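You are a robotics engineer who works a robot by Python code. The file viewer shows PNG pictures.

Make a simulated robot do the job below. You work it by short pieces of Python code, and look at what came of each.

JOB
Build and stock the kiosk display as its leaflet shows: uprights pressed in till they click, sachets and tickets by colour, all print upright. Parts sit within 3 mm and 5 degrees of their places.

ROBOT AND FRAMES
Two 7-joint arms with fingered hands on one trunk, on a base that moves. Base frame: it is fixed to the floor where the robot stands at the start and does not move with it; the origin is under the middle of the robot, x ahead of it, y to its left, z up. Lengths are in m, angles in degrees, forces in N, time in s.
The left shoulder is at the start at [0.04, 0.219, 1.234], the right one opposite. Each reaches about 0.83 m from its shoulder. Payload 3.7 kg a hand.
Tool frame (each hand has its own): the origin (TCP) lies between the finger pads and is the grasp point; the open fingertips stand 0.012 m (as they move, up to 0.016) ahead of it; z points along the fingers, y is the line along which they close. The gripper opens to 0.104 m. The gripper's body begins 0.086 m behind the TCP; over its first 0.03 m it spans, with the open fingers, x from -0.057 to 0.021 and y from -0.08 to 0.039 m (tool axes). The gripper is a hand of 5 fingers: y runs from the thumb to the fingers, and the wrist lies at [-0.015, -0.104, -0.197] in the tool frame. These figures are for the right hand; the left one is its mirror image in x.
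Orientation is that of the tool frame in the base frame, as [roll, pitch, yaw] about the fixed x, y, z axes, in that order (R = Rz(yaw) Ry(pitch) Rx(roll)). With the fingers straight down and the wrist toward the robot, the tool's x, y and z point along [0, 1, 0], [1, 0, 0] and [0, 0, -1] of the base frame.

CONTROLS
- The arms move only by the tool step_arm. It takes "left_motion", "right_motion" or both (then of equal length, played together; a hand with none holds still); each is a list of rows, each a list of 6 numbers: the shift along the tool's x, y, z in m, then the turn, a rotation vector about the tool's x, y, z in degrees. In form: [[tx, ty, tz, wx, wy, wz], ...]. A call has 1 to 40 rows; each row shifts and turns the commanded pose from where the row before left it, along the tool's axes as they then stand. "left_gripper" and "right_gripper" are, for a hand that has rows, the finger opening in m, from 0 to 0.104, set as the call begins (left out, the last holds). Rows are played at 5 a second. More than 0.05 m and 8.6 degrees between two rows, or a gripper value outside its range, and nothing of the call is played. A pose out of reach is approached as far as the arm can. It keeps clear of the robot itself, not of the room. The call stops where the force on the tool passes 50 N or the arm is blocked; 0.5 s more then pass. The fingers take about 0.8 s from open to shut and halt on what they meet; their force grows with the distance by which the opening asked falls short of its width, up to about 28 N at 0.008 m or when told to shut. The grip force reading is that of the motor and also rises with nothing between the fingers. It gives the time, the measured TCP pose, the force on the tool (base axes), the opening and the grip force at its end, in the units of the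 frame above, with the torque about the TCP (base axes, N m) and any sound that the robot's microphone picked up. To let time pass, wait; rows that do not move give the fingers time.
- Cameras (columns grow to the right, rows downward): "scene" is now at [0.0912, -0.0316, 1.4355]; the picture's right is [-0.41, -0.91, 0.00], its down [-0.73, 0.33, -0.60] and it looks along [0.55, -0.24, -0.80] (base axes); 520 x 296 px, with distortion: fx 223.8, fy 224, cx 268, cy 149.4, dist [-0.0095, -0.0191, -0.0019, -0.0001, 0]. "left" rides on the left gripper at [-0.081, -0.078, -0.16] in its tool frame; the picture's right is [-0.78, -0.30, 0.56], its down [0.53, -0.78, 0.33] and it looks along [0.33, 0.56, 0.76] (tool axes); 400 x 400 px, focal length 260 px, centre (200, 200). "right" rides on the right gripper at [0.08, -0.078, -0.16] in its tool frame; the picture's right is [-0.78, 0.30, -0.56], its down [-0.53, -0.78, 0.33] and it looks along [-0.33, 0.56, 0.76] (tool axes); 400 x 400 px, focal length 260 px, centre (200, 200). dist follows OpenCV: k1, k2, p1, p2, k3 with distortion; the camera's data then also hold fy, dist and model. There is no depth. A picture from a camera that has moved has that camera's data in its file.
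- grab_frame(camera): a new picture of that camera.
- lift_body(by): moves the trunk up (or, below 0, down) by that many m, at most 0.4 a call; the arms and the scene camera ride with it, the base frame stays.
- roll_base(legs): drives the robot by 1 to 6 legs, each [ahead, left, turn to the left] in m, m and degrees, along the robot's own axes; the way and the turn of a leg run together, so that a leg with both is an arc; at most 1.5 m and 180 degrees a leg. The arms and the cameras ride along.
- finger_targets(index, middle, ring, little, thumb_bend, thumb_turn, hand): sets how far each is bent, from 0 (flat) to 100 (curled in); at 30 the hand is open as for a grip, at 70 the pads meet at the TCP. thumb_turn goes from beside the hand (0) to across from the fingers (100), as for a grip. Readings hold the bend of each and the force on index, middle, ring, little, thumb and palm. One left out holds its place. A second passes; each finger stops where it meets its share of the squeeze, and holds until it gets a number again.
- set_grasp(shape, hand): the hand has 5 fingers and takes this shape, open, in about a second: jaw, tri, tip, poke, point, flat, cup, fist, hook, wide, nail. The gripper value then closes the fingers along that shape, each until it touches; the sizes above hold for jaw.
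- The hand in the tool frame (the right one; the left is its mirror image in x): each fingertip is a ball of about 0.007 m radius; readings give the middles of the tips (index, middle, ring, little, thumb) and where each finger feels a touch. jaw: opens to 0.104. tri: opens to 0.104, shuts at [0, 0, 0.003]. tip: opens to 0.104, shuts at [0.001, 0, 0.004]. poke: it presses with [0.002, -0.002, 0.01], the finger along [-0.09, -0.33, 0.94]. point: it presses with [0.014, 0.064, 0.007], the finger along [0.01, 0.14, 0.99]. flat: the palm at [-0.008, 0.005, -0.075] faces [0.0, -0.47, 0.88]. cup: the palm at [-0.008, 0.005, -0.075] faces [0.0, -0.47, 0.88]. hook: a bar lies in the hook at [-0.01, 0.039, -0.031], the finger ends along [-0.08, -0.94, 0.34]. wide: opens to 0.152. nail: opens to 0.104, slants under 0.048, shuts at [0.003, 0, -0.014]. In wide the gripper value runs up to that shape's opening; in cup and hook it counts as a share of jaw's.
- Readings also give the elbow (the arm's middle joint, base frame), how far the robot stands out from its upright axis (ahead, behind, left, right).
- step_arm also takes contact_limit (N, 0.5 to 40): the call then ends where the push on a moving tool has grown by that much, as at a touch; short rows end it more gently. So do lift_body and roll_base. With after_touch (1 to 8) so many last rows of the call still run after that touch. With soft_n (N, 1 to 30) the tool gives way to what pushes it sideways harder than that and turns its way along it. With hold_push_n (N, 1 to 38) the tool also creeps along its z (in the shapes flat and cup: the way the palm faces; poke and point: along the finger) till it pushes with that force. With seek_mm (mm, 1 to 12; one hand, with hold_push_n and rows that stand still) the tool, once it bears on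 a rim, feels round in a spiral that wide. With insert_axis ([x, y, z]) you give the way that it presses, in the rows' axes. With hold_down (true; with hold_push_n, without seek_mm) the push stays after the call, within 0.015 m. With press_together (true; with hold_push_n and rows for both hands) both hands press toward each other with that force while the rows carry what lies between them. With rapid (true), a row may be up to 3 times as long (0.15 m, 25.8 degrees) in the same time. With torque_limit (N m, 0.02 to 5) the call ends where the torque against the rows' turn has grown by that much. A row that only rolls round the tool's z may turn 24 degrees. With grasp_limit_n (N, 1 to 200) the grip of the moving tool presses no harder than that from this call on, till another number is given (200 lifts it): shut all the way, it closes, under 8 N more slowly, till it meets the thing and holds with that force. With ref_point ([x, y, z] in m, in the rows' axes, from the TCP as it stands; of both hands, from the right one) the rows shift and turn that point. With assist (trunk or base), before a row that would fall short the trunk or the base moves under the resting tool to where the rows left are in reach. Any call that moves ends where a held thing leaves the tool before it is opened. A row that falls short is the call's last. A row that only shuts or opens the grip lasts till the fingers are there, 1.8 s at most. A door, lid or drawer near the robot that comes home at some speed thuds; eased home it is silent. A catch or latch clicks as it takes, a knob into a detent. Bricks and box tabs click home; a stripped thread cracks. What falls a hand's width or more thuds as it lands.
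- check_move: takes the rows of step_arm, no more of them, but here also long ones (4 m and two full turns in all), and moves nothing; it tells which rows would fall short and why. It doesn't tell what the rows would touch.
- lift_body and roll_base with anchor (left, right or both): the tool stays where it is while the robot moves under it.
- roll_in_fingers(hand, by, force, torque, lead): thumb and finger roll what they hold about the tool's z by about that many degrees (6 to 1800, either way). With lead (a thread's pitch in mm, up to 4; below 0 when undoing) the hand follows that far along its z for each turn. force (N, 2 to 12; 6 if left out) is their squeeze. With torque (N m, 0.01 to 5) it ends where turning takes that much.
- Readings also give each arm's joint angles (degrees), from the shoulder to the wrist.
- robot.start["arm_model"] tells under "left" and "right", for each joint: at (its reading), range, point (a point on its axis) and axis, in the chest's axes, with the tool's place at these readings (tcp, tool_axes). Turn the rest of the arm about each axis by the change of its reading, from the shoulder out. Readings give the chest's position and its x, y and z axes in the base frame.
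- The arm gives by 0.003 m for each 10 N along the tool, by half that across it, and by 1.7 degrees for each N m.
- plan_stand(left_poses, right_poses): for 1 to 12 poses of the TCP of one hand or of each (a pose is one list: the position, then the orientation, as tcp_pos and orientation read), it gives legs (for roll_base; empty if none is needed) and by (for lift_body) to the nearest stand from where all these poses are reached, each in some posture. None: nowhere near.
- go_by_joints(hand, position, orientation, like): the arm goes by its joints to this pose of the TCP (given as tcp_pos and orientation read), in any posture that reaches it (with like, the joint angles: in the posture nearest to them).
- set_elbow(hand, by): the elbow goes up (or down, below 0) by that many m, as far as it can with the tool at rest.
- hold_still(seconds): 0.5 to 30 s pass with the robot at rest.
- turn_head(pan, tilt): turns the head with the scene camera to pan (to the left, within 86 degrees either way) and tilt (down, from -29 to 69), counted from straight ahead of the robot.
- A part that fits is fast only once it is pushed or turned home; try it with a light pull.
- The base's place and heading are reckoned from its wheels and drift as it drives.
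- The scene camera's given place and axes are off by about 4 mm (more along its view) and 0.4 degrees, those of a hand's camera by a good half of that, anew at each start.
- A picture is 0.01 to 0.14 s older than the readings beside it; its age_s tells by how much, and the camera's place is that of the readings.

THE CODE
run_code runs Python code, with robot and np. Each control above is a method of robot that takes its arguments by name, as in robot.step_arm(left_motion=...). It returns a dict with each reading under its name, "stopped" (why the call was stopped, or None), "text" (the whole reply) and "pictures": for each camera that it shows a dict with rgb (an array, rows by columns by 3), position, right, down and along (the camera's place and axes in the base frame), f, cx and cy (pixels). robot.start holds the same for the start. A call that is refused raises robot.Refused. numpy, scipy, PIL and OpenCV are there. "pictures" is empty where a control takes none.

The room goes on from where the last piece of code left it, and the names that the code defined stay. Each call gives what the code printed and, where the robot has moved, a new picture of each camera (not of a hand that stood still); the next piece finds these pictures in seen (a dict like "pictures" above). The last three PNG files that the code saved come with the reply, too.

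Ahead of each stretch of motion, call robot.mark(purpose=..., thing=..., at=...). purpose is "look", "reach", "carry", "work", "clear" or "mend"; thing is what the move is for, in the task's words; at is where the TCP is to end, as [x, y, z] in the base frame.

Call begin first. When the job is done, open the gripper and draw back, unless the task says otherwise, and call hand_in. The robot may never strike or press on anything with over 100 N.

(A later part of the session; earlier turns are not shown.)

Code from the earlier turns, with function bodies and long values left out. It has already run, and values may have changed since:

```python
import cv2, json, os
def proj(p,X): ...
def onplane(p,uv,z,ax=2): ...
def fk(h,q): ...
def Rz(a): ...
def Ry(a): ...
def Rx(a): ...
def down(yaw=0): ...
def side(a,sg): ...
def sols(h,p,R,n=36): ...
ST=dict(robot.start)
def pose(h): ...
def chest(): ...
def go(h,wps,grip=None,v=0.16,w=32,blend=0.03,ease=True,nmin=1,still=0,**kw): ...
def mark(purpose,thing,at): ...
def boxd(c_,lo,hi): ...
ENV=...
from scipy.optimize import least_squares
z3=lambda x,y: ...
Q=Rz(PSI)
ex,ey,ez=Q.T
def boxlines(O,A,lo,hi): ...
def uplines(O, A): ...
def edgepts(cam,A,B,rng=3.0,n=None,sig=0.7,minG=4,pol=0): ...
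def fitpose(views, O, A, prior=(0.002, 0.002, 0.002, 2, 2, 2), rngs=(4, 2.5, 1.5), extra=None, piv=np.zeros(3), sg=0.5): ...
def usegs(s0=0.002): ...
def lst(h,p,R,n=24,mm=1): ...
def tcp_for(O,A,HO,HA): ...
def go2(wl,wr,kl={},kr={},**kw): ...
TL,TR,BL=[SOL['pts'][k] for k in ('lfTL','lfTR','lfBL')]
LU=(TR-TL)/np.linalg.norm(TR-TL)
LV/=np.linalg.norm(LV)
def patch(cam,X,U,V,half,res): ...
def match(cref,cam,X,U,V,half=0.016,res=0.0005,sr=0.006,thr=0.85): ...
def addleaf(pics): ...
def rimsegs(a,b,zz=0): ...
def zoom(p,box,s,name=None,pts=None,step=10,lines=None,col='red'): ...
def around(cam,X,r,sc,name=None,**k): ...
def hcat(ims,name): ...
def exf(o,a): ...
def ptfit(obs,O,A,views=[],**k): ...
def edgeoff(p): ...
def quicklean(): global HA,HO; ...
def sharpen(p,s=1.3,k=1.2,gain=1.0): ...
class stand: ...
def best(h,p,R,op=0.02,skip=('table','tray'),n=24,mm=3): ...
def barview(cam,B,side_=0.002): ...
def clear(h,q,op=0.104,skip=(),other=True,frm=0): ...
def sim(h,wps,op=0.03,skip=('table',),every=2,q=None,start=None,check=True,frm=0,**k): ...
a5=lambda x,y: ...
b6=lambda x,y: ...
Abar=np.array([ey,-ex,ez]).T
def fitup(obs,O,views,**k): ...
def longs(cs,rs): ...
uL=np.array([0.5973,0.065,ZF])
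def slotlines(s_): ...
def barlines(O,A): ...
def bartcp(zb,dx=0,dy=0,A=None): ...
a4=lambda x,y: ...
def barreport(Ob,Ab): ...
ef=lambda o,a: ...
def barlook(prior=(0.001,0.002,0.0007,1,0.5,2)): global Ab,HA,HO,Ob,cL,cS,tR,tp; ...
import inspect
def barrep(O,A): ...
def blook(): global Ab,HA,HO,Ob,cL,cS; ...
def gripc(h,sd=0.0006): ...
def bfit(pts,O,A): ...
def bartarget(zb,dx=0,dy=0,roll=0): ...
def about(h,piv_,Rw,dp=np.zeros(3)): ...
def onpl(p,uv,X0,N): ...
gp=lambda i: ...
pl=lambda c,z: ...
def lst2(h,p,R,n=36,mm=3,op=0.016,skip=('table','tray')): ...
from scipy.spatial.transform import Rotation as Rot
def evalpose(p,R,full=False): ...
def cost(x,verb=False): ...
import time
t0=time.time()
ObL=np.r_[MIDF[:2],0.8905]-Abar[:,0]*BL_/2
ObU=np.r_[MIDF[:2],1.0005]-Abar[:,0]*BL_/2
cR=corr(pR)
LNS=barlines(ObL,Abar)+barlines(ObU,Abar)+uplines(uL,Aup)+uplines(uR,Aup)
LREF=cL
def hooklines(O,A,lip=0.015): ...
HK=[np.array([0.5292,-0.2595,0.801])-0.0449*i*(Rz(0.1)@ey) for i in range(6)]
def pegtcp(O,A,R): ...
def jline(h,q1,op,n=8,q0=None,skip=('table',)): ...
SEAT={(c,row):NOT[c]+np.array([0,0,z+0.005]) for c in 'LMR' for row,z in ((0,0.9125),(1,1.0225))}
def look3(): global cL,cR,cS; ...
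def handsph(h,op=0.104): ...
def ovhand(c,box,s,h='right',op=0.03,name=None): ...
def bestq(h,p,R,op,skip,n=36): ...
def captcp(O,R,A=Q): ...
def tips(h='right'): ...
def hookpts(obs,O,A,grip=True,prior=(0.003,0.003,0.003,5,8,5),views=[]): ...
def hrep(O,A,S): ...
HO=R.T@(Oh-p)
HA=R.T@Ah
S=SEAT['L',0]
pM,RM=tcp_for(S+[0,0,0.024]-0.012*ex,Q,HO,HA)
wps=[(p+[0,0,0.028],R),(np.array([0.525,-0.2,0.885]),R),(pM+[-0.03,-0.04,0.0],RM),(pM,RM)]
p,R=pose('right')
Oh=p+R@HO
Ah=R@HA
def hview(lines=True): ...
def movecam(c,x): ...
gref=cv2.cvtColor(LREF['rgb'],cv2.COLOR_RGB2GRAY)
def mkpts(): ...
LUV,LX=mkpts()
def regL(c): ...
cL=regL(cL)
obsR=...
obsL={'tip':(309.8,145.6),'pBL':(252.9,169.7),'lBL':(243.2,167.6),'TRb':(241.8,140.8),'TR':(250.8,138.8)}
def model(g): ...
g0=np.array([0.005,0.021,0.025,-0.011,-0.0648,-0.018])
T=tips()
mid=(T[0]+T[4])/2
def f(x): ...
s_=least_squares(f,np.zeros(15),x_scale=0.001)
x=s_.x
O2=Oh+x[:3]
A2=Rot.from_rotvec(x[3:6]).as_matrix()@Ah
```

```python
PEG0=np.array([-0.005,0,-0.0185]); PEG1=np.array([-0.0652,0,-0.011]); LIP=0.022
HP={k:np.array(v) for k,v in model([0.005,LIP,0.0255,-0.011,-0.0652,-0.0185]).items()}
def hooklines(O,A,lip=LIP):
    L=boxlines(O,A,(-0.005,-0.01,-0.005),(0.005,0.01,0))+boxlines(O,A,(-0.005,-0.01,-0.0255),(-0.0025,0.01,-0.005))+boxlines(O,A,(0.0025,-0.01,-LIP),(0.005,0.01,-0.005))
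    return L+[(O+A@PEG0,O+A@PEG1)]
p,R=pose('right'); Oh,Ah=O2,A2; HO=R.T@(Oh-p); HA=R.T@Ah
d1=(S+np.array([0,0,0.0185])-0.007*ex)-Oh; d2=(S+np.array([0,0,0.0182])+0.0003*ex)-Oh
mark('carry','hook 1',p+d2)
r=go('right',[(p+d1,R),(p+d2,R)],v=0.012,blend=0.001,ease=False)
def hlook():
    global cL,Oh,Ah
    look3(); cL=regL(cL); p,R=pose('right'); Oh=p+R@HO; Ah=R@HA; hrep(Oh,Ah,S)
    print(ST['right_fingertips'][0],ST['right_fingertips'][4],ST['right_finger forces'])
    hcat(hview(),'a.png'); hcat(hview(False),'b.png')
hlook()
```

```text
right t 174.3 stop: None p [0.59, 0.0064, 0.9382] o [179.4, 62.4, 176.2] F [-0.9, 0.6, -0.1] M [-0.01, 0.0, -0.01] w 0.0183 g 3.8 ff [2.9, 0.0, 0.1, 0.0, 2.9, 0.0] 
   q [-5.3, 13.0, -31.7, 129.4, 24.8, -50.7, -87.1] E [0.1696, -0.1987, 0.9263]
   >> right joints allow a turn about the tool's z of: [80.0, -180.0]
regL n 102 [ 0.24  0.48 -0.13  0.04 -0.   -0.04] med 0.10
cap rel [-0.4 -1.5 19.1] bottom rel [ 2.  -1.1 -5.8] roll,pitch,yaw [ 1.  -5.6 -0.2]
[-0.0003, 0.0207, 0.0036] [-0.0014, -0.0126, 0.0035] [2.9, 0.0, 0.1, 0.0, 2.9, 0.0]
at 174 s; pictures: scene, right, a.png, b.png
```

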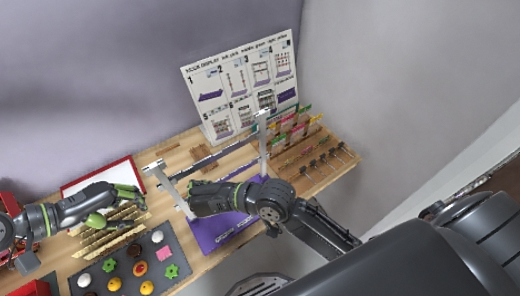

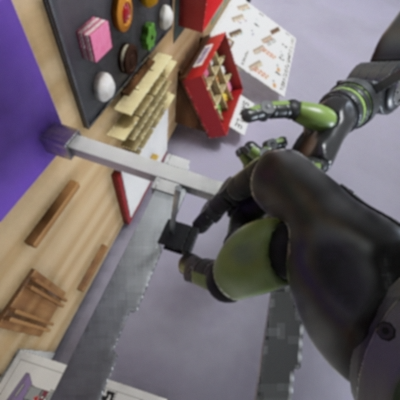

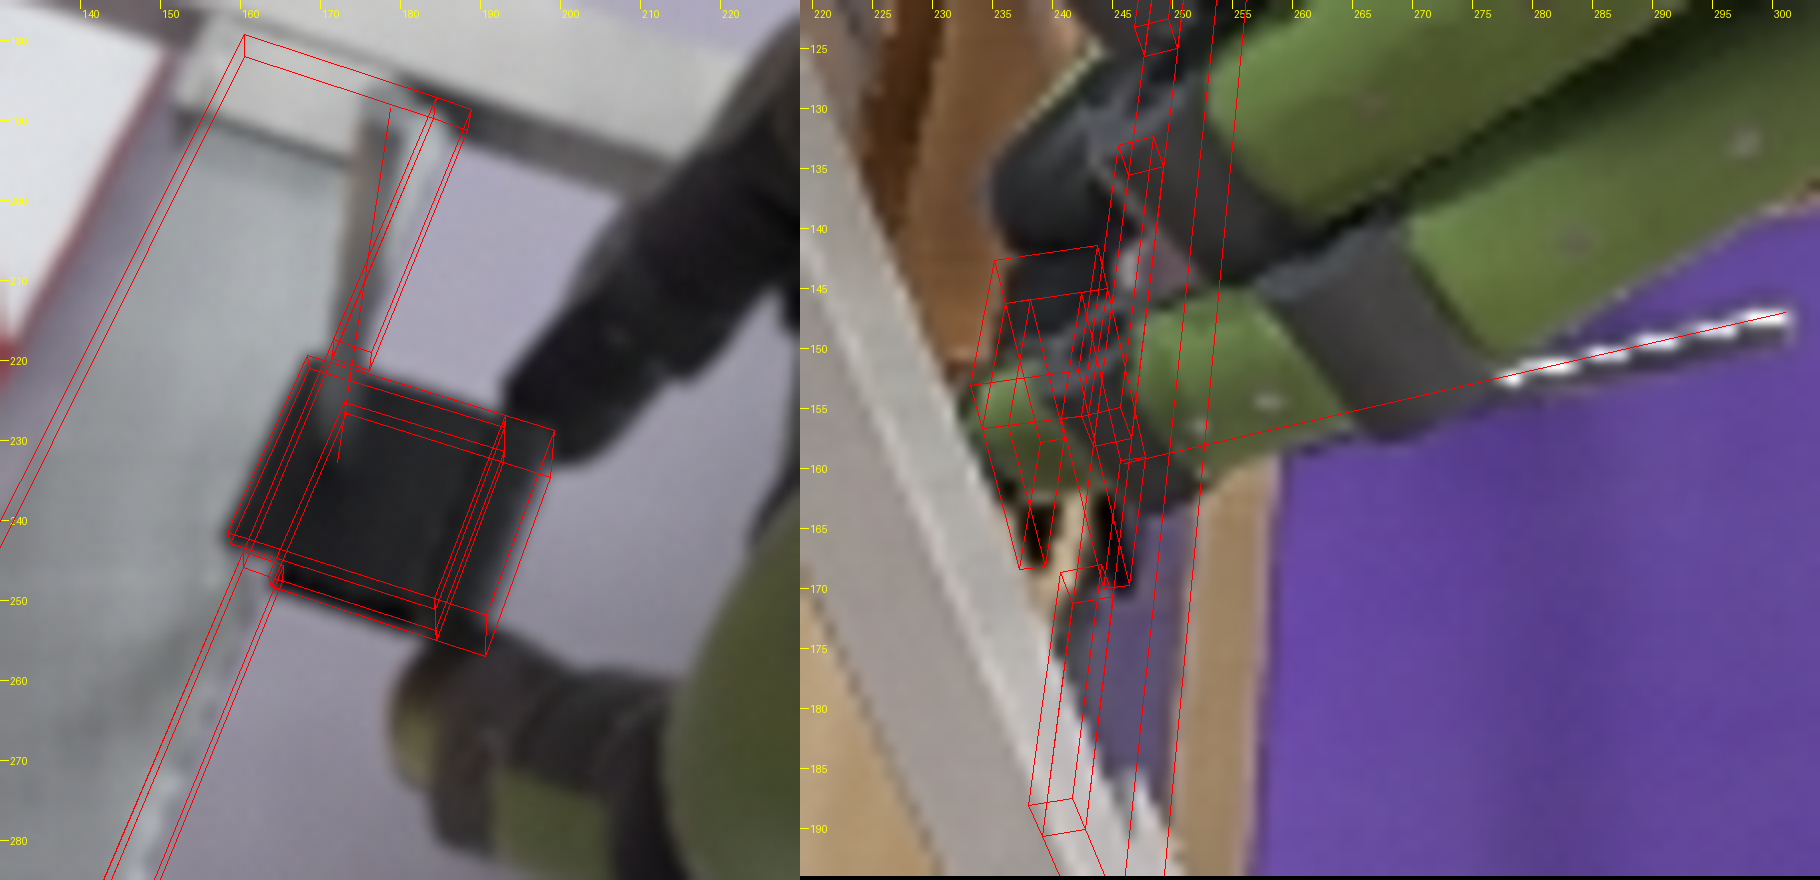

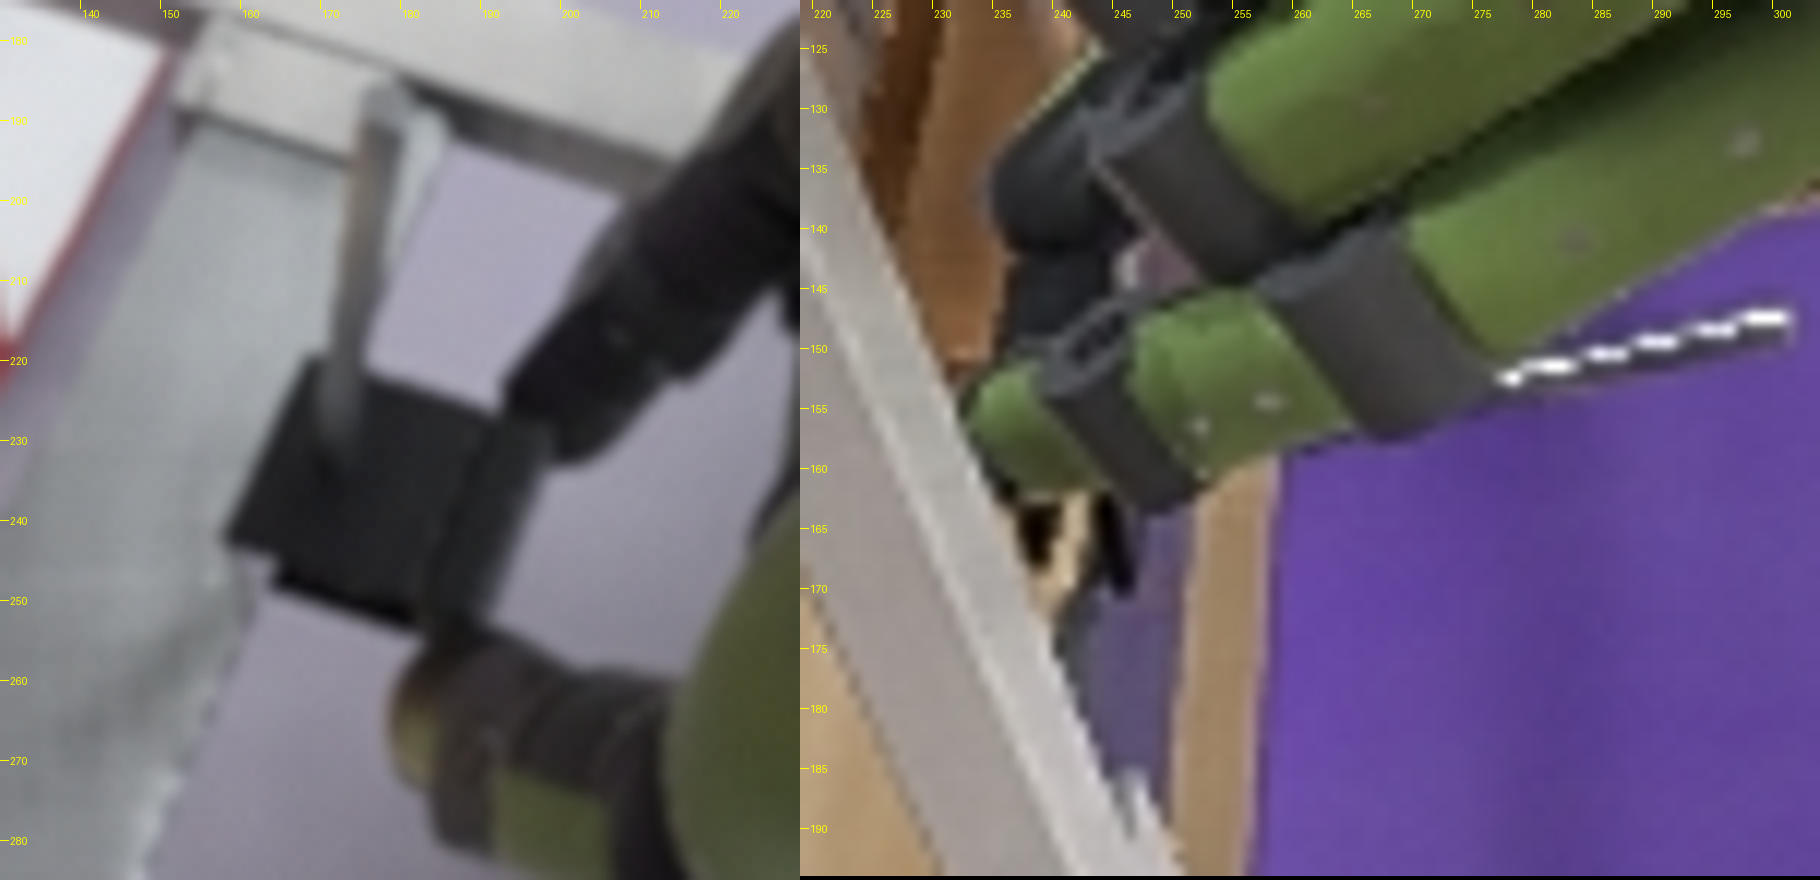

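```python
def eoff(c,A_,B_,rng=2.5,move=None):
    e=edgepts(c,A_,B_,rng)
    if not e: return None
    d=np.array([(uv-proj(c,A_+(B_-A_)*u))@nn for u,uv,nn,g in e]); m=(A_+B_)/2; nn=e[0][2]
    sx=(proj(c,m+0.001*ex)-proj(c,m))@nn; sz=(proj(c,m+0.001*ez)-proj(c,m))@nn
    return 'off %.2f sd %.2f n %d | px/mm ex %.2f z %.2f'%(np.median(d),d.std(),len(d),sx,sz)
def bp(O,x,y,z): return O+Abar@np.array([x,y,z])
for nm,O in (('low',ObL),('up',ObU)):
    for en,(x0,x1,y,z) in {'bottom front':(0.03,0.2,0.002,0),'tooth back':(0.132,0.172,-0.002,0.026),'tooth front':(0.132,0.172,0.002,0.026),'notchL back':(0.184,0.196,-0.002,0.022),'notchL front':(0.184,0.196,0.002,0.022),'tooth2 back':(0.06,0.1,-0.002,0.026),'tooth2 front':(0.06,0.1,0.002,0.026)}.items():
        print(nm,en,eoff(LREF,bp(O,x0,y,z),bp(O,x1,y,z),1.5))
for en,(x0,x1,y,z) in {'bottom front':(0.1,0.21,0.002,0),'tooth top':(0.132,0.172,-0.002,0.026),'notchM':(0.107,0.124,-0.002,0.022),'endtooth':(0.205,0.228,-0.002,0.026)}.items():
    print('R',en,eoff(cR,bp(ObL,x0,y,z),bp(ObL,x1,y,z),3))
print('R upright',eoff(cR,uL+[0,0,0.03]-0.0055*ex+0.0075*ey,uL+[0,0,0.1]-0.0055*ex+0.0075*ey),eoff(cR,uL+[0,0,0.03]+0.0055*ex-0.0075*ey,uL+[0,0,0.1]+0.0055*ex-0.0075*ey))
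g=dict(cR); g['rgb']=np.clip((cR['rgb'].astype(float)-90)*2.5,0,255).astype(np.uint8)
hcat([zoom(g,(95,235,185,375),7,step=10),zoom(g,(95,235,185,375),7,step=10,lines=barlines(ObL,Abar))],'a.png')
hcat([zoom(cL,(232,155,256,182),30,step=2),zoom(LREF,(232,155,256,182),30,step=2,lines=barlines(ObL,Abar))],'b.png')
```

```text
low bottom front off 0.28 sd 0.21 n 13 | px/mm ex 0.68 z 0.24
low tooth back off 0.03 sd 0.19 n 3 | px/mm ex 0.74 z 0.31
low tooth front off -0.07 sd 0.07 n 3 | px/mm ex 0.75 z 0.30
low notchL back off -0.06 sd 0.12 n 2 | px/mm ex 0.79 z 0.33
low notchL front off -0.15 sd 0.04 n 2 | px/mm ex 0.81 z 0.32
low tooth2 back off -0.20 sd 0.00 n 1 | px/mm ex 0.64 z 0.27
low tooth2 front off -0.27 sd 0.03 n 2 | px/mm ex 0.65 z 0.26
up bottom front off 0.07 sd 0.07 n 11 | px/mm ex 0.70 z 0.52
up tooth back None
up tooth front None
up notchL back off -0.78 sd 0.00 n 1 | px/mm ex 0.79 z 0.79
up notchL front off -0.84 sd 0.00 n 1 | px/mm ex 0.81 z 0.77
up tooth2 back None
up tooth2 front off -0.50 sd 0.00 n 1 | px/mm ex 0.61 z 0.62
R bottom front off -0.28 sd 0.29 n 32 | px/mm ex 0.38 z 1.38
R tooth top off -1.18 sd 0.58 n 6 | px/mm ex 0.18 z 1.40
R notchM None
R endtooth off -1.28 sd 1.02 n 2 | px/mm ex 0.15 z 1.18
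R upright off 0.52 sd 0.26 n 5 | px/mm ex 0.69 z -0.00 off 1.09 sd 0.24 n 9 | px/mm ex 0.61 z -0.00
at 174 s; pictures: a.png, b.png
```

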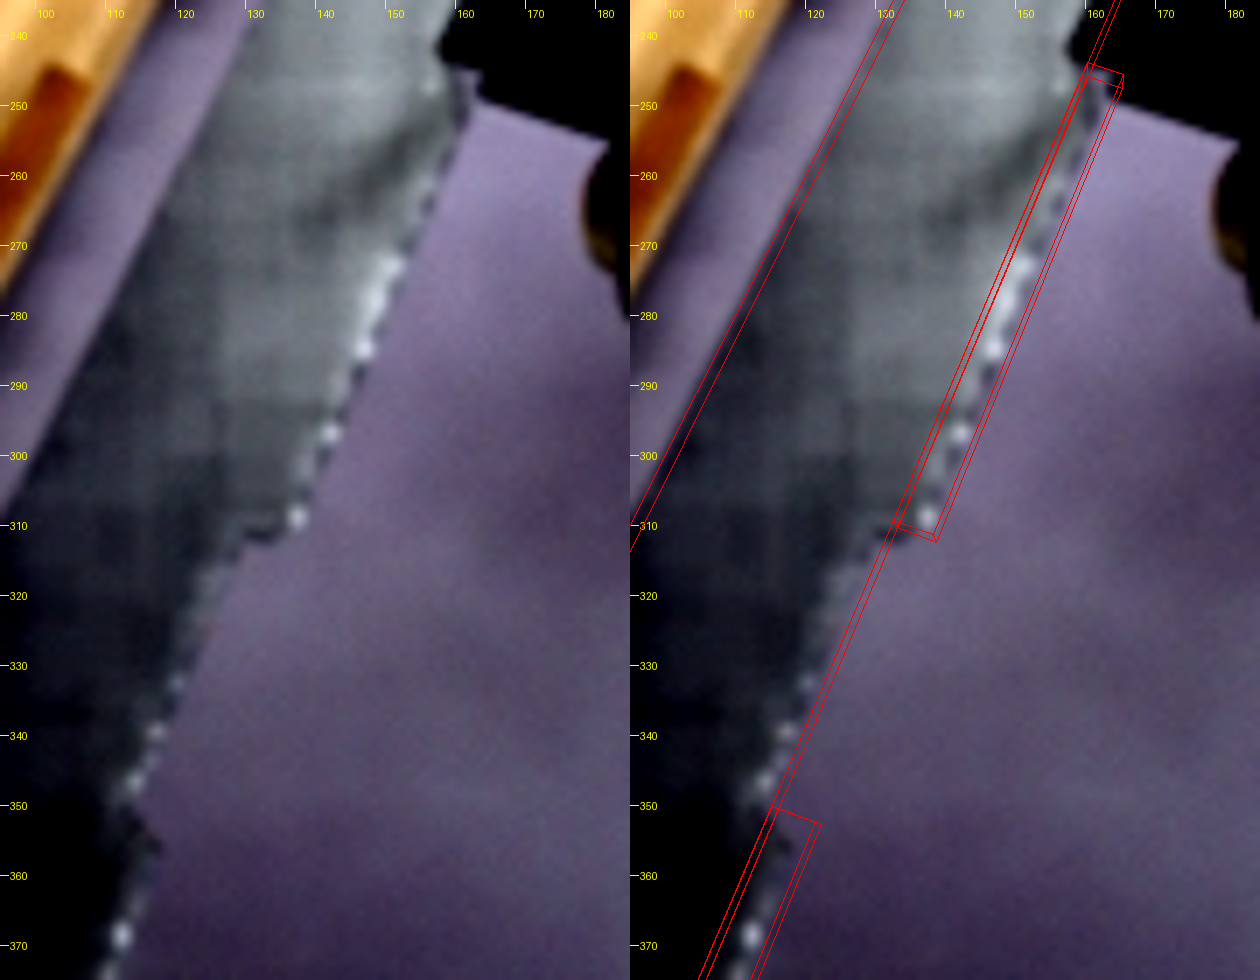

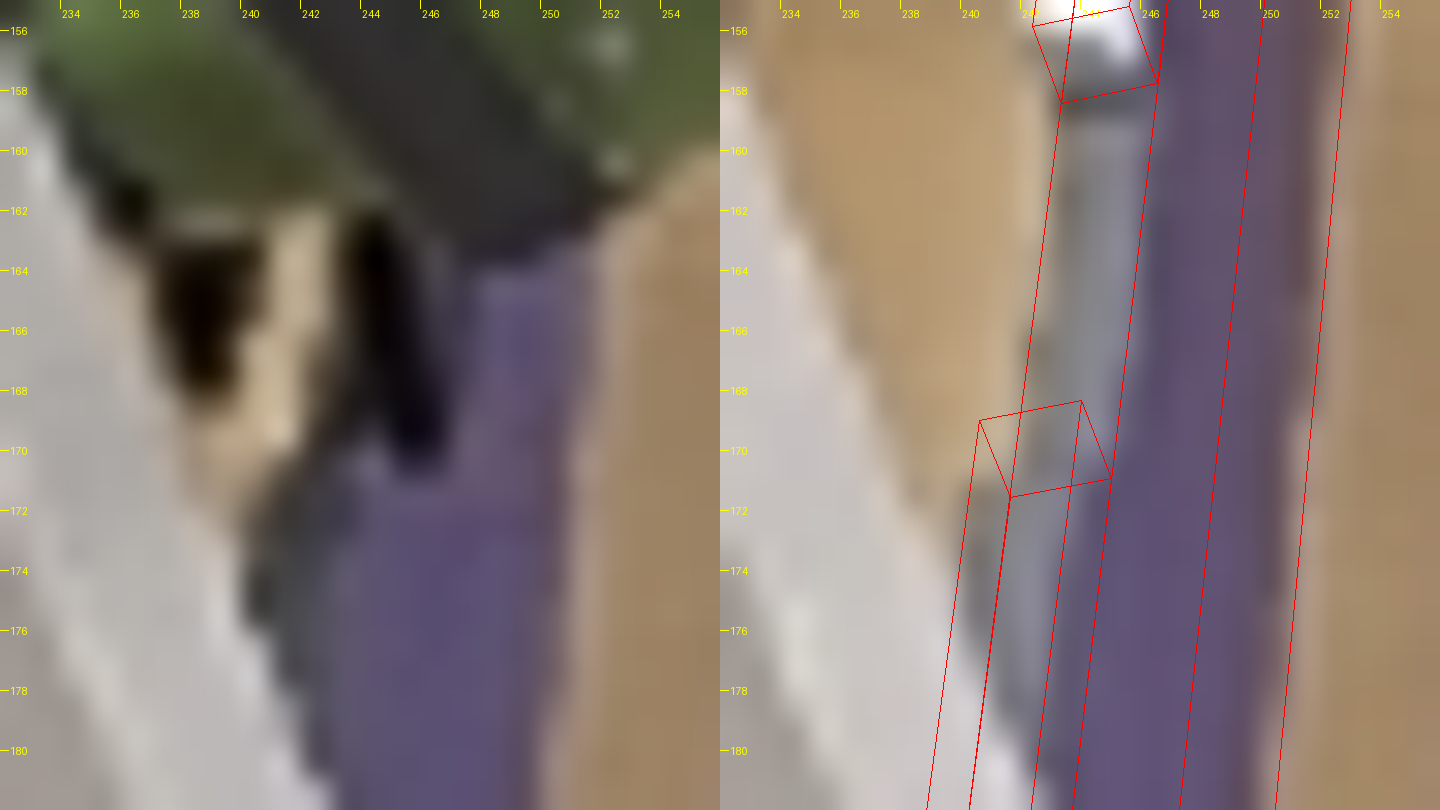

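```python
p,R=pose('right')
t1=p-0.0005*ex+0.0003*ey+[0,0,-0.0005]; t2=t1+[0,0,-0.005]; tg=t2+0.0012*ex+np.array([0,0,-0.011])
mark('carry','hook 1',tg)
r=go('right',[(t1,R),(t2,R),(tg,R)],v=0.012,blend=0.0005,ease=False,contact_limit=4)
hlook()
```

```text
right t 176.4 stop: None p [0.5915, 0.0078, 0.922] o [179.2, 62.4, 176.0] F [-0.4, 0.4, 0.8] M [0.03, 0.01, -0.01] w 0.0182 g 3.9 ff [4.2, 0.0, 0.1, 0.0, 2.8, 0.1] 
   q [-6.0, 13.9, -32.2, 126.9, 25.4, -47.2, -88.1] E [0.1665, -0.2006, 0.9255]
   >> right joints allow a turn about the tool's z of: [90.0, -180.0]
regL n 102 [ 0.7  -0.16 -0.01  0.03 -0.    0.  ] med 0.08
cap rel [ 1.  -0.1  2.9] bottom rel [  3.5   0.4 -22. ] roll,pitch,yaw [ 1.1 -5.6 -0.2]
[-0.0003, 0.0207, 0.0036] [-0.0014, -0.0126, 0.0035] [4.2, 0.0, 0.1, 0.0, 2.8, 0.1]
at 176 s; pictures: scene, right, a.png, b.png
```

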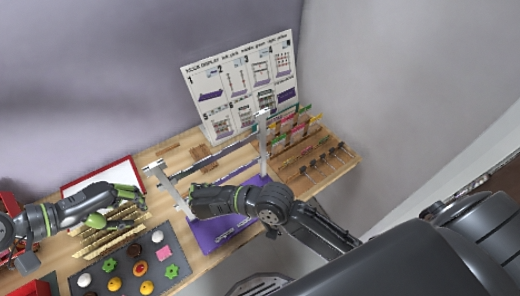

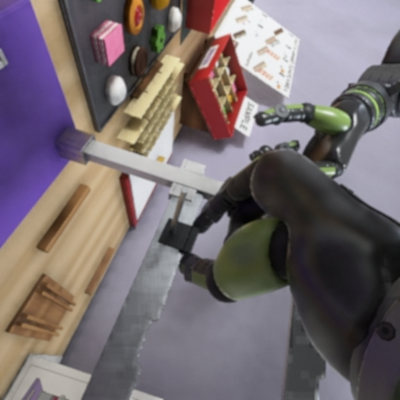

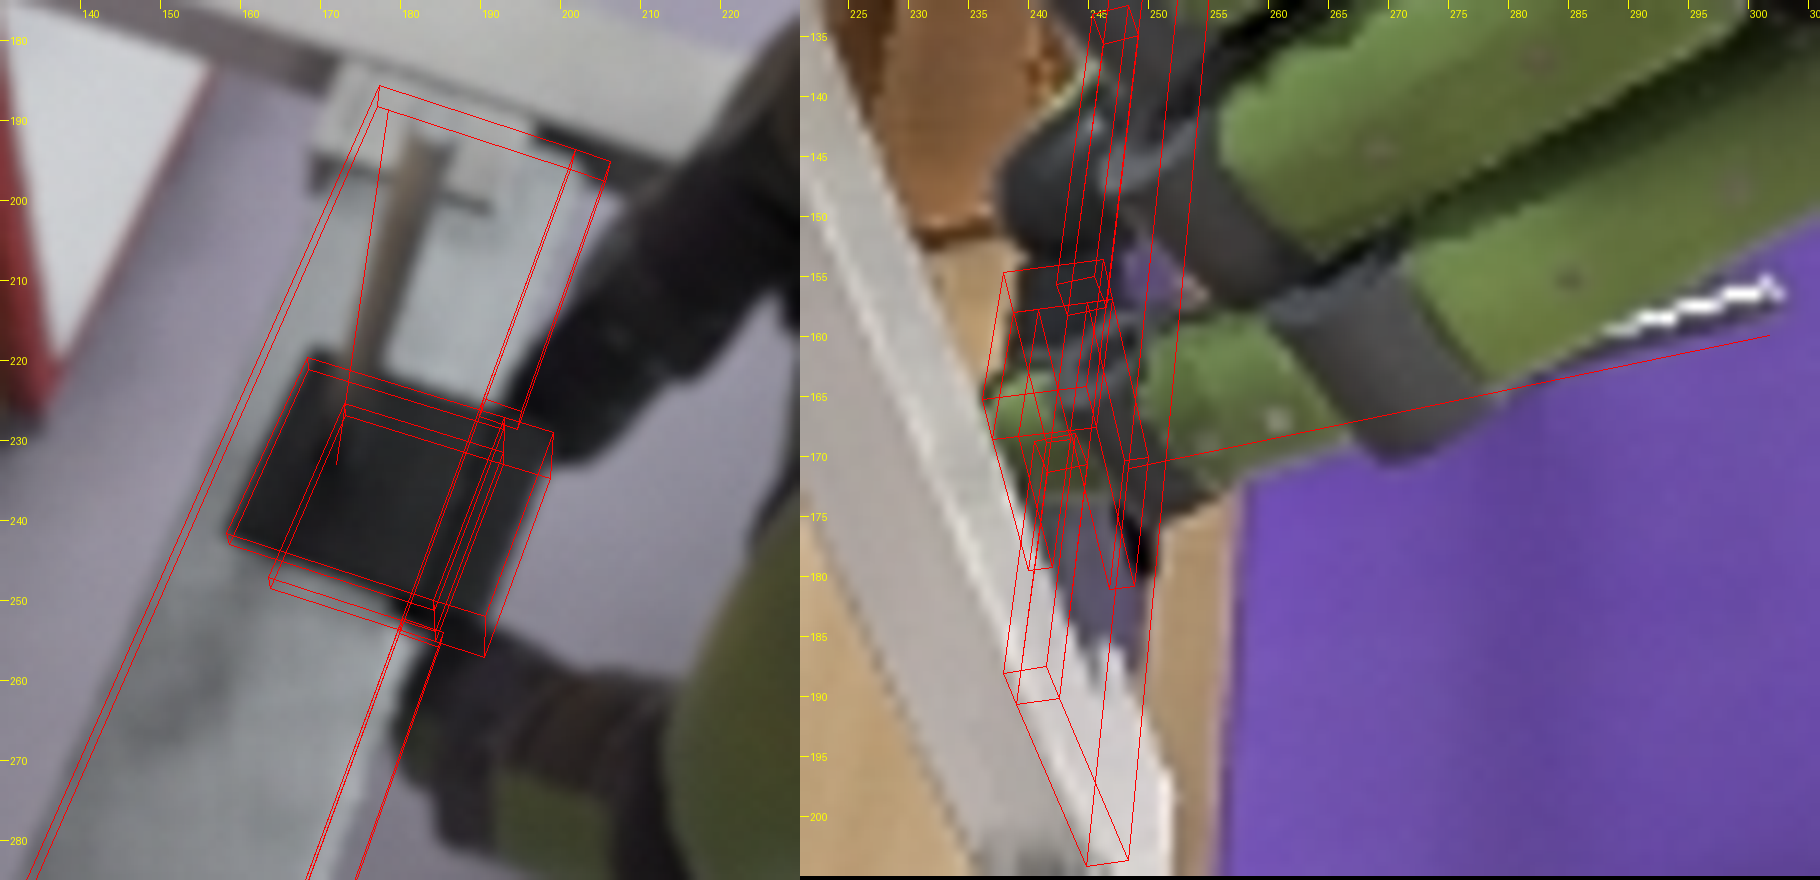

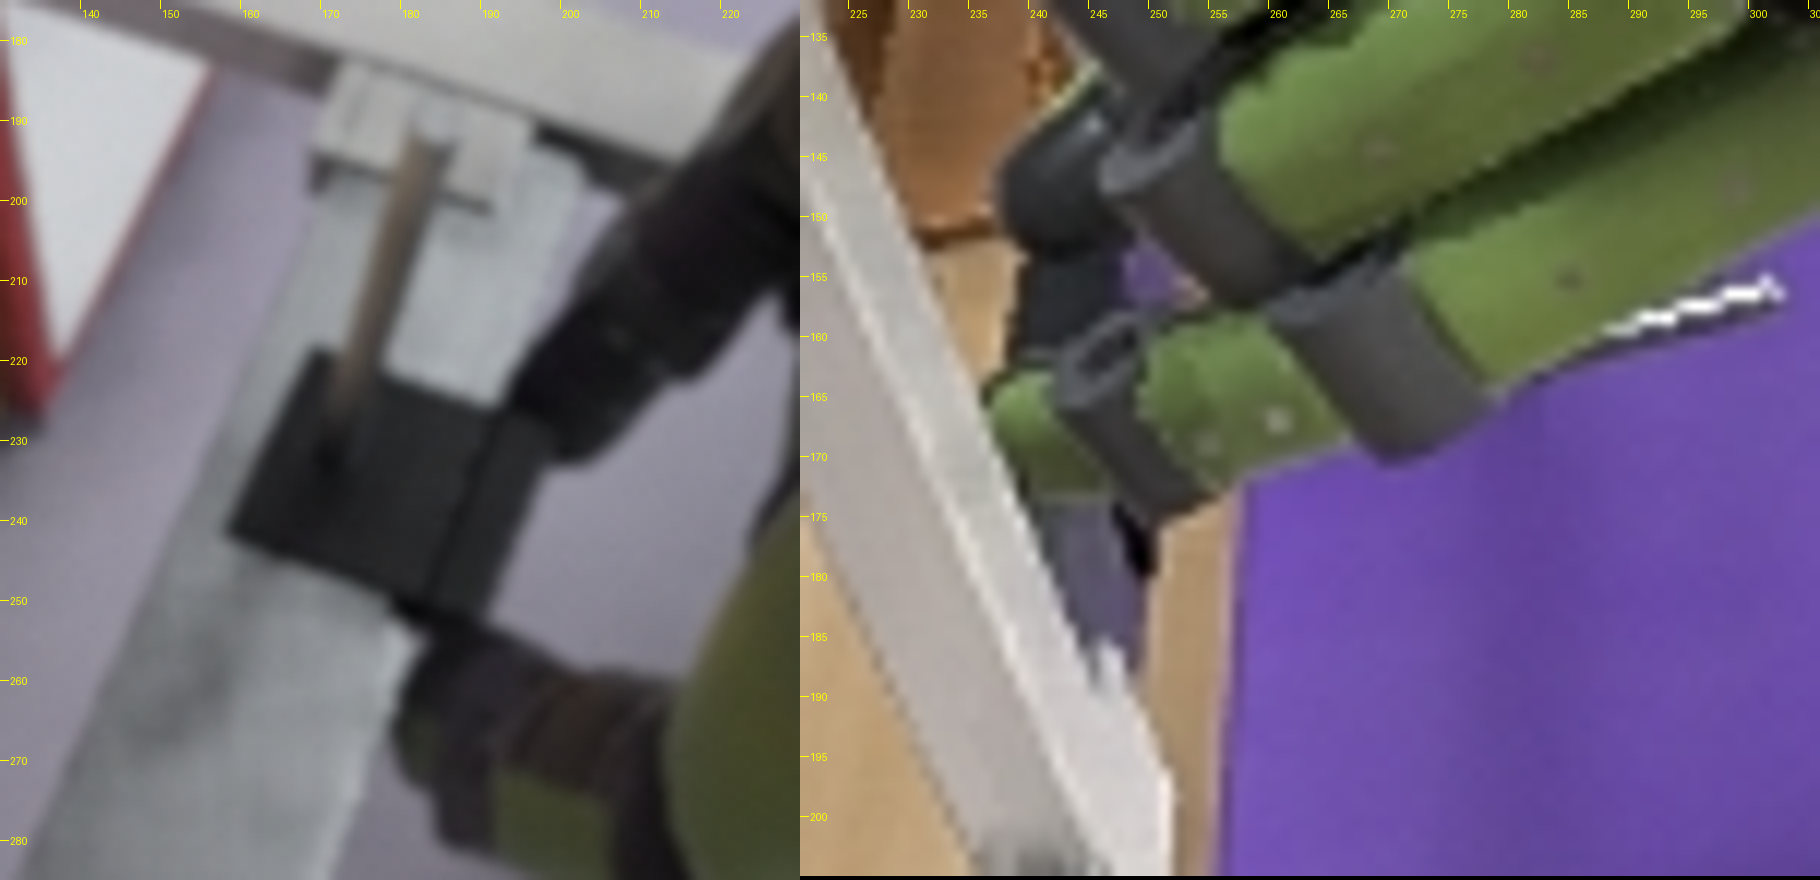

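```python
del ENV['hook0']
Rm=Q@side(60,1); BC=np.array([0.0003,0,0.0008])
p,R=pose('right')
g2=captcp(HK[1],Rm)
wps=[(p+[-0.004,0,0.012],R),(p+[-0.05,-0.03,0.02],R),(np.array([0.515,-0.22,0.875]),Rm),(g2+[-0.003,0,0.03],Rm),(g2+[0,0,0.008],Rm)]
q_,st_=sim('right',wps,op=0.028,every=1,skip=('table','hook1'))
for i in (1,2):
    print('hook',i); lst2('right',captcp(HK[i],Rm),Rm,n=48,op=0.028,skip=('table','hook1','hook2'))
```

```text
15 rows: every row is in reach
   [0.592 0.008 0.922] [ -6  14 -32 126  26 -47 -88] e0.000 E [ 0.17 -0.2   0.93] (-0.006, 'barL:0')
   [0.59  0.008 0.928] [ -6  14 -32 128  25 -48 -88] e0.000 E [ 0.17 -0.2   0.93] (0.0, 'barL:0')
   [0.577 0.001 0.936] [ -7  15 -31 131  26 -49 -87] e0.000 E [ 0.16 -0.2   0.93] (0.009, 'barL:0')
   [ 0.553 -0.016  0.939] [-11  20 -29 135  27 -48 -87] e0.000 E [ 0.13 -0.22  0.94] (0.028, 'barL:0')
   [ 0.539 -0.04   0.936] [-14  26 -26 137  32 -45 -88] e0.000 E [ 0.11 -0.25  0.95] (0.039, 'barL:0')
   [ 0.535 -0.069  0.926] [-16  33 -23 136  40 -39 -89] e0.000 E [ 0.1  -0.29  0.97] (0.04, 'barL:0')
   [ 0.531 -0.099  0.916] [-17  40 -20 134  47 -33 -92] e0.000 E [ 0.1  -0.32  1.  ] (0.026, 'post:32')
   [ 0.527 -0.129  0.906] [-18  48 -19 131  57 -26 -96] e0.000 E [ 0.09 -0.35  1.03] (-0.008, 'post:32')
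   [ 0.523 -0.158  0.896] [ -18   58  -22  128   69  -16 -102] e0.000 E [ 0.1  -0.39  1.06] (-0.042, 'post:32')
   [ 0.519 -0.188  0.886] [ -16   67  -27  124  102   -8 -131] e0.000 E [ 0.11 -0.41  1.1 ] (-0.07, 'post:32')
   [ 0.517 -0.218  0.875] [ -24   62  -14  119  115  -18 -146] e0.000 E [ 0.09 -0.4   1.09] (-0.054, 'post:32')
   [ 0.517 -0.246  0.862] [ -26   58   -8  113  120  -26 -153] e0.000 E [ 0.08 -0.39  1.08] (-0.042, 'post:32')
   [ 0.52  -0.275  0.848] [ -25   55   -5  107  123  -33 -158] e0.000 E [ 0.08 -0.38  1.06] (-0.033, 'post:32')
   [ 0.523 -0.3    0.834] [ -23   53   -4  100  125  -38 -162] e0.000 E [ 0.08 -0.37  1.05] (-0.038, 'post:27')
   [ 0.525 -0.304  0.818] [ -20   51   -5   96  125  -40 -165] e0.000 E [ 0.09 -0.37  1.04] (-0.038, 'post:27')
   [ 0.526 -0.304  0.812] [ -19   50   -6   95  125  -41 -165] e0.000 E [ 0.09 -0.36  1.04] (-0.037, 'post:27')
hook 1
    [  73   68 -141   93 -124  -42  114] 6 [ 0.25 -0.45  1.18] (-0.088, 'post:32') (-0.088, 'post:32')
    [  62   71 -125   93 -133  -37  120] 21 [ 0.22 -0.45  1.17] (-0.103, 'post:32') (-0.103, 'post:32')
    [  46   74 -105   93 -144  -33  127] 19 [ 0.2  -0.45  1.16] (-0.101, 'post:32') (-0.101, 'post:32')
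    [  28   74  -82   93 -157  -31  137] 7 [ 0.18 -0.44  1.14] (-0.096, 'post:32') (-0.096, 'post:32')
    [ -19   50   -6   93  125  -41 -167] 5 [ 0.09 -0.36  1.03] (-0.036, 'post:27') (-0.036, 'post:27')
    [ -19   44   -1   93  117  -46 -163] 9 [ 0.09 -0.34  1.02] (-0.028, 'post:27') (-0.028, 'post:27')
    [ -19   39    4   93  110  -51 -160] 12 [ 0.09 -0.32  1.  ] (-0.022, 'post:28') (-0.022, 'post:28')
    [ -18   34    9   93  104  -56 -157] 14 [ 0.09 -0.3   0.98] (-0.019, 'post:28') (-0.019, 'post:28')
    [ -17   29   14   93   98  -62 -156] 15 [ 0.1  -0.28  0.97] (-0.015, 'post:28') (-0.015, 'post:28')
    [ -15   24   19   93   93  -67 -156] 16 [ 0.11 -0.25  0.95] (-0.011, 'post:28') (-0.011, 'post:28')
    [ -13   19   23   93   88  -73 -155] 16 [ 0.12 -0.23  0.94] (-0.006, 'post:28') (-0.006, 'post:28')
    [ -11   14   28   93   83  -79 -156] 16 [ 0.13 -0.21  0.93] (-0.001, 'post:28') (-0.001, 'post:28')
    [  -8    9   33   93   79  -84 -157] 15 [ 0.15 -0.19  0.93] (0.005, 'post:28') (0.005, 'post:28')
    [  -5    5   38   93   74  -90 -158] 13 [ 0.17 -0.18  0.92] (0.01, 'post:28') (0.01, 'post:28')
    [  -2    1   43   93   69  -95 -160] 12 [ 0.19 -0.16  0.92] (0.016, 'post:28') (0.016, 'post:28')
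    [   2   -3   48   93   63 -100 -162] 9 [ 0.22 -0.14  0.92] (0.021, 'post:28') (0.021, 'post:28')
    [   6   -6   54   93   58 -105 -165] 6 [ 0.24 -0.13  0.92] (0.021, 'post:21') (0.026, 'post:28')
    [  73    4  141   93  -51 -111  117] 4 [ 0.48 -0.24  1.13] (0.022, 'post:21') (0.03, 'post:29')
hook 2
    [  74   68 -143   86 -131  -47  123] 4 [ 0.24 -0.45  1.19] (-0.09, 'post:32') (-0.09, 'post:32')
    [  64   72 -128   86 -140  -44  129] 19 [ 0.22 -0.45  1.18] (-0.104, 'post:32') (-0.104, 'post:32')
    [  49   74 -108   86 -150  -41  135] 14 [ 0.2  -0.45  1.16] (-0.102, 'post:32') (-0.102, 'post:32')
    [  31   75  -85   86 -161  -38  142] 3 [ 0.18 -0.44  1.15] (-0.098, 'post:32') (-0.098, 'post:32')
    [ -17   48    0   86  124  -51 -168] 4 [ 0.1  -0.36  1.03] (-0.061, 'post:27') (-0.061, 'post:27')
    [ -16   43    5   86  117  -55 -165] 7 [ 0.1  -0.34  1.01] (-0.054, 'post:27') (-0.054, 'post:27')
    [ -15   38   10   86  110  -60 -162] 9 [ 0.1  -0.32  0.99] (-0.046, 'post:27') (-0.046, 'post:27')
    [ -14   33   15   86  104  -65 -160] 11 [ 0.11 -0.3   0.98] (-0.038, 'post:27') (-0.038, 'post:27')
    [ -12   28   20   86   98  -71 -159] 12 [ 0.12 -0.28  0.96] (-0.031, 'post:27') (-0.031, 'post:27')
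    [ -10   24   25   86   93  -76 -159] 13 [ 0.13 -0.26  0.95] (-0.023, 'post:27') (-0.023, 'post:27')
    [  -8   19   29   86   87  -81 -159] 13 [ 0.15 -0.25  0.94] (-0.016, 'post:27') (-0.016, 'post:27')
    [  -5   15   34   86   82  -86 -159] 12 [ 0.16 -0.23  0.93] (-0.012, 'post:28') (-0.012, 'post:28')
    [  -2   11   39   86   77  -91 -160] 11 [ 0.18 -0.21  0.93] (-0.008, 'post:28') (-0.008, 'post:28')
    [   1    8   44   86   71  -97 -162] 10 [ 0.2  -0.2   0.92] (-0.004, 'post:28') (-0.004, 'post:28')
    [   5    4   50   86   66 -101 -164] 8 [ 0.22 -0.19  0.92] (0.001, 'post:28') (0.001, 'post:28')
    [   9    1   55   86   60 -106 -166] 5 [ 0.25 -0.18  0.93] (0.005, 'hook3:12') (0.006, 'post:28')
    [  71    9  138   86  -52 -111  122] 3 [ 0.46 -0.27  1.12] (0.005, 'hook3:12') (0.028, 'post:29')
    [  74   13  143   86  -59 -107  119] 4 [ 0.46 -0.29  1.14] (0.005, 'hook3:12') (0.028, 'post:29')
at 176 s; pictures: scene
```

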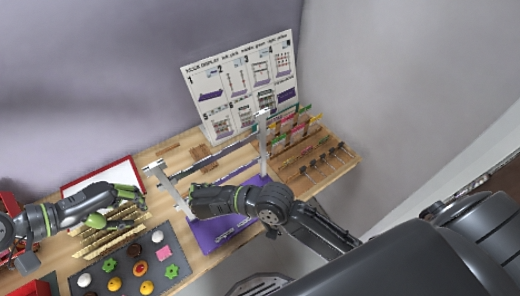

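```python
Rn=Q@side(42,-1); BC=np.array([0.0012,0,0.0008]); TIPC=np.array([0.0,-0.0005,0.0033])
g2=captcp(HK[1],Rn); g3=captcp(HK[2],Rn)
for nm,X,sk in (('pre2',g2+[-0.003,0,0.03],('table',)),('M',captcp(SEAT['M',0]+[0,0,0.02],Rn),('table','barL')),('R',captcp(SEAT['R',0]+[0,0,0.02],Rn),('table','barL'))):
    print(nm); lst2('right',X,Rn,n=36,op=0.028,skip=sk)
```

```text
pre2
    [  76   49 -138  122    5  -93 -158] 8 [ 0.35 -0.41  1.17] (0.01, 'post:31') (0.01, 'post:31')
    [  66   54 -125  122    0  -93 -167] 5 [ 0.31 -0.42  1.14] (-0.026, 'post:32') (-0.026, 'post:32')
    [ 20  58 -70 122 -14 -90 166] 5 [ 0.2  -0.41  1.07] (-0.061, 'post:32') (-0.061, 'post:32')
    [  7  54 -54 122 -18 -88 158] 14 [ 0.17 -0.39  1.04] (-0.042, 'post:32') (-0.042, 'post:32')
    [ -3  48 -41 122 -22 -85 149] 22 [ 0.15 -0.36  1.02] (-0.016, 'post:32') (-0.016, 'post:32')
    [-10  41 -30 122 -25 -81 141] 22 [ 0.12 -0.33  0.99] (0.015, 'post:32') (0.015, 'post:32')
    [-15  34 -22 122 -28 -77 133] 22 [ 0.11 -0.29  0.97] (0.025, 'hook1:12') (0.052, 'post:32')
    [-18  26 -15 122 -30 -73 124] 22 [ 0.1  -0.25  0.96] (0.025, 'hook1:12') (0.092, 'post:32')
    [-20  18  -9 122 -31 -68 116] 22 [ 0.09 -0.21  0.94] (0.025, 'hook1:12') (0.135, 'post:32')
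    [-20   9  -3 122 -32 -63 108] 22 [ 0.09 -0.17  0.94] (0.025, 'hook1:12') (0.145, 'upR:29')
    [-21   1   2 122 -32 -59  99] 22 [ 0.1  -0.12  0.93] (0.025, 'hook1:12') (0.145, 'upR:29')
M
    [  99   -5 -130  116   62 -101 -139] 14 [ 0.51 -0.16  1.27] (0.023, 'barU:14') (0.085, 'upL:28')
    [  92    0 -125  116   56 -108 -144] 6 [ 0.51 -0.19  1.24] (0.024, 'barU:14') (0.085, 'upL:28')
R
    [  97   10 -132  124   50 -103 -144] 12 [ 0.49 -0.25  1.26] (-0.002, 'upR:1') (0.093, 'upR:27')
    [  90   15 -125  124   44 -110 -150] 5 [ 0.48 -0.27  1.22] (-0.002, 'upR:1') (0.086, 'upR:27')
    [   8    5  -43  124  -46 -108  115] 7 [ 0.25 -0.17  0.92] (-0.002, 'upR:1') (0.095, 'barU:29')
    [   2   -1  -38  124  -52 -101  109] 14 [ 0.22 -0.13  0.92] (-0.002, 'upR:1') (0.095, 'barU:29')
at 176 s; pictures: none, as the robot has not moved
```

```python
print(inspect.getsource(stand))
def trunkclear(h,q):
    p,R,pts,_=fk(h,q); c_,r_=handsph(h,0.02)
    cs=np.vstack([c_[-5:]@R.T+p,np.linspace(pts[3],pts[5],6)]); rs=np.r_[r_[-5:],[0.05]*6]
    return float((boxd(cs,(-0.07,-0.08,-0.7),(0.06,0.08,0.15))-0.05-rs).min())
def score(h,p,R,op,skip,n=24,low=True,verb=False):
    C,Rc=chest(); o=[]
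    for q,m,E,W in sols(h,Rc.T@(np.array(p)-C),Rc.T@R,n):
        if q[5]>0 or m<2: continue
        if low and abs(q[2])>100: continue
        cl=clear(h,q,op,skip=skip,other=False,frm=19); tc=trunkclear(h,q)
        o.append((min(cl[0]*1000/2.5,tc*1000/2.5,m,20),cl,round(tc,3),int(m),np.round(q).astype(int).tolist()))
    o.sort(key=lambda x:-x[0]); return o[0] if o else (-99,None)
print(trunkclear('right',np.array(ST['right_joint angles'])))
def fb(roll,tilt=0,yaw=0): return Q@Rz(yaw)@Rx(roll)@Ry(-tilt)@down()
print(fb(0,20)[:,2], fb(-20)[:,2])
HOOKSK=('table','hook1','hook2','hook3','hook4','hook5','barL','tickets')
def hookscores():
    out=[score('right',captcp(X,Rn),Rn,0.02,HOOKSK)[0] for X in (HK[1],HK[2],SEAT['M',0]+[0,0,0.02],SEAT['R',0]+[0,0,0.02])]
    for i,c in ((3,'L'),(4,'M'),(5,'R')):
        out.append(max((min(score('right',HK[i],fb(ro),0.02,HOOKSK)[0],score('right',SEAT[c,1]+[0,0,0.02],fb(ro),0.02,HOOKSK,low=False)[0]),ro) for ro in (-20,-10,0,10)))
    return out
t0=time.time()
for dx,dy,dyaw in ((0,0,0),(0,0.06,0),(-0.06,0.04,0),(-0.06,0.08,0),(-0.06,0.06,13),(0,0.06,13),(-0.1,0.06,0),(-0.1,0.06,13)):
    with stand(dx,dy,dyaw,0): print((dx,dy,dyaw),[np.round(s).tolist() for s in hookscores()],round(time.time()-t0))
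```

```text
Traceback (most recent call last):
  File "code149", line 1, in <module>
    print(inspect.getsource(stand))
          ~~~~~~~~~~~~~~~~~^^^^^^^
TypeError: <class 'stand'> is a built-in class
at 176 s; pictures: none, as the robot has not moved
```

```python
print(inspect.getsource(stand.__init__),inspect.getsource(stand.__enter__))
def trunkclear(h,q):
    p,R,pts,_=fk(h,q); c_,r_=handsph(h,0.02)
    cs=np.vstack([c_[-5:]@R.T+p,np.linspace(pts[3],pts[5],6)]); rs=np.r_[r_[-5:],[0.05]*6]
    return float((boxd(cs,(-0.07,-0.08,-0.7),(0.06,0.08,0.15))-0.05-rs).min())
def score(h,p,R,op,skip,n=24,low=True,verb=False):
    C,Rc=chest(); o=[]
    for q,m,E,W in sols(h,Rc.T@(np.array(p)-C),Rc.T@R,n):
        if q[5]>0 or m<2: continue
        if low and abs(q[2])>100: continue
        cl=clear(h,q,op,skip=skip,other=False,frm=19); tc=trunkclear(h,q)
        o.append((min(cl[0]*1000/2.5,tc*1000/2.5,m,20),cl,round(tc,3),int(m),np.round(q).astype(int).tolist()))
    o.sort(key=lambda x:-x[0]); return o[0] if o else (-99,None)
print(trunkclear('right',np.array(ST['right_joint angles'])))
def fb(roll,tilt=0,yaw=0): return Q@Rz(yaw)@Rx(roll)@Ry(-tilt)@down()
print(fb(0,20)[:,2], fb(-20)[:,2])
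HOOKSK=('table','hook1','hook2','hook3','hook4','hook5','barL','tickets')
def hookscores():
    out=[score('right',captcp(X,Rn),Rn,0.02,HOOKSK)[0] for X in (HK[1],HK[2],SEAT['M',0]+[0,0,0.02],SEAT['R',0]+[0,0,0.02])]
    for i,c in ((3,'L'),(4,'M'),(5,'R')):
        out.append(max((min(score('right',HK[i],fb(ro),0.02,HOOKSK)[0],score('right',SEAT[c,1]+[0,0,0.02],fb(ro),0.02,HOOKSK,low=False)[0]),ro) for ro in (-20,-10,0,10)))
    return out
t0=time.time()
for dx,dy,dyaw in ((0,0,0),(0,0.06,0),(-0.06,0.04,0),(-0.06,0.08,0),(-0.06,0.06,13),(0,0.06,13),(-0.1,0.06,0),(-0.1,0.06,13)):
    with stand(dx,dy,dyaw,0): print((dx,dy,dyaw),[np.round(s).tolist() for s in hookscores()],round(time.time()-t0))
```

```text
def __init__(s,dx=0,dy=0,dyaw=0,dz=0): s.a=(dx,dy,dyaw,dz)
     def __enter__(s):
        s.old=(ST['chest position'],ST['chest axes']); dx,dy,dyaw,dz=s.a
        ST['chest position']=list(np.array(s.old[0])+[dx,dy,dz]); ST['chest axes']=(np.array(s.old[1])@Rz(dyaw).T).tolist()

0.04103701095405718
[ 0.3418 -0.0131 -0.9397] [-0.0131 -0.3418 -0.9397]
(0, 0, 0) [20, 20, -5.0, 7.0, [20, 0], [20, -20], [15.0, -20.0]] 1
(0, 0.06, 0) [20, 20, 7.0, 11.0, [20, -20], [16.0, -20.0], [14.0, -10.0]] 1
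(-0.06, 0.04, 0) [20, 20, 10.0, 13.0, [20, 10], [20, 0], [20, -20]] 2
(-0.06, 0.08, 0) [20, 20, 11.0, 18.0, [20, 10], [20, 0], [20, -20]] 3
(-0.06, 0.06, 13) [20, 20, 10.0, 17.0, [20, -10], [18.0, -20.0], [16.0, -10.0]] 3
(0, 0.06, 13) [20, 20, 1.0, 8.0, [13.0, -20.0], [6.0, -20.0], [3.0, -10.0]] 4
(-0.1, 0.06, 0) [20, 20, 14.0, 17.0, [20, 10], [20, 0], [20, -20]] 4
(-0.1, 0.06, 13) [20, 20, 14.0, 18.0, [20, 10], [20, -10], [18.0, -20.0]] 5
at 176 s; pictures: none, as the robot has not moved
```

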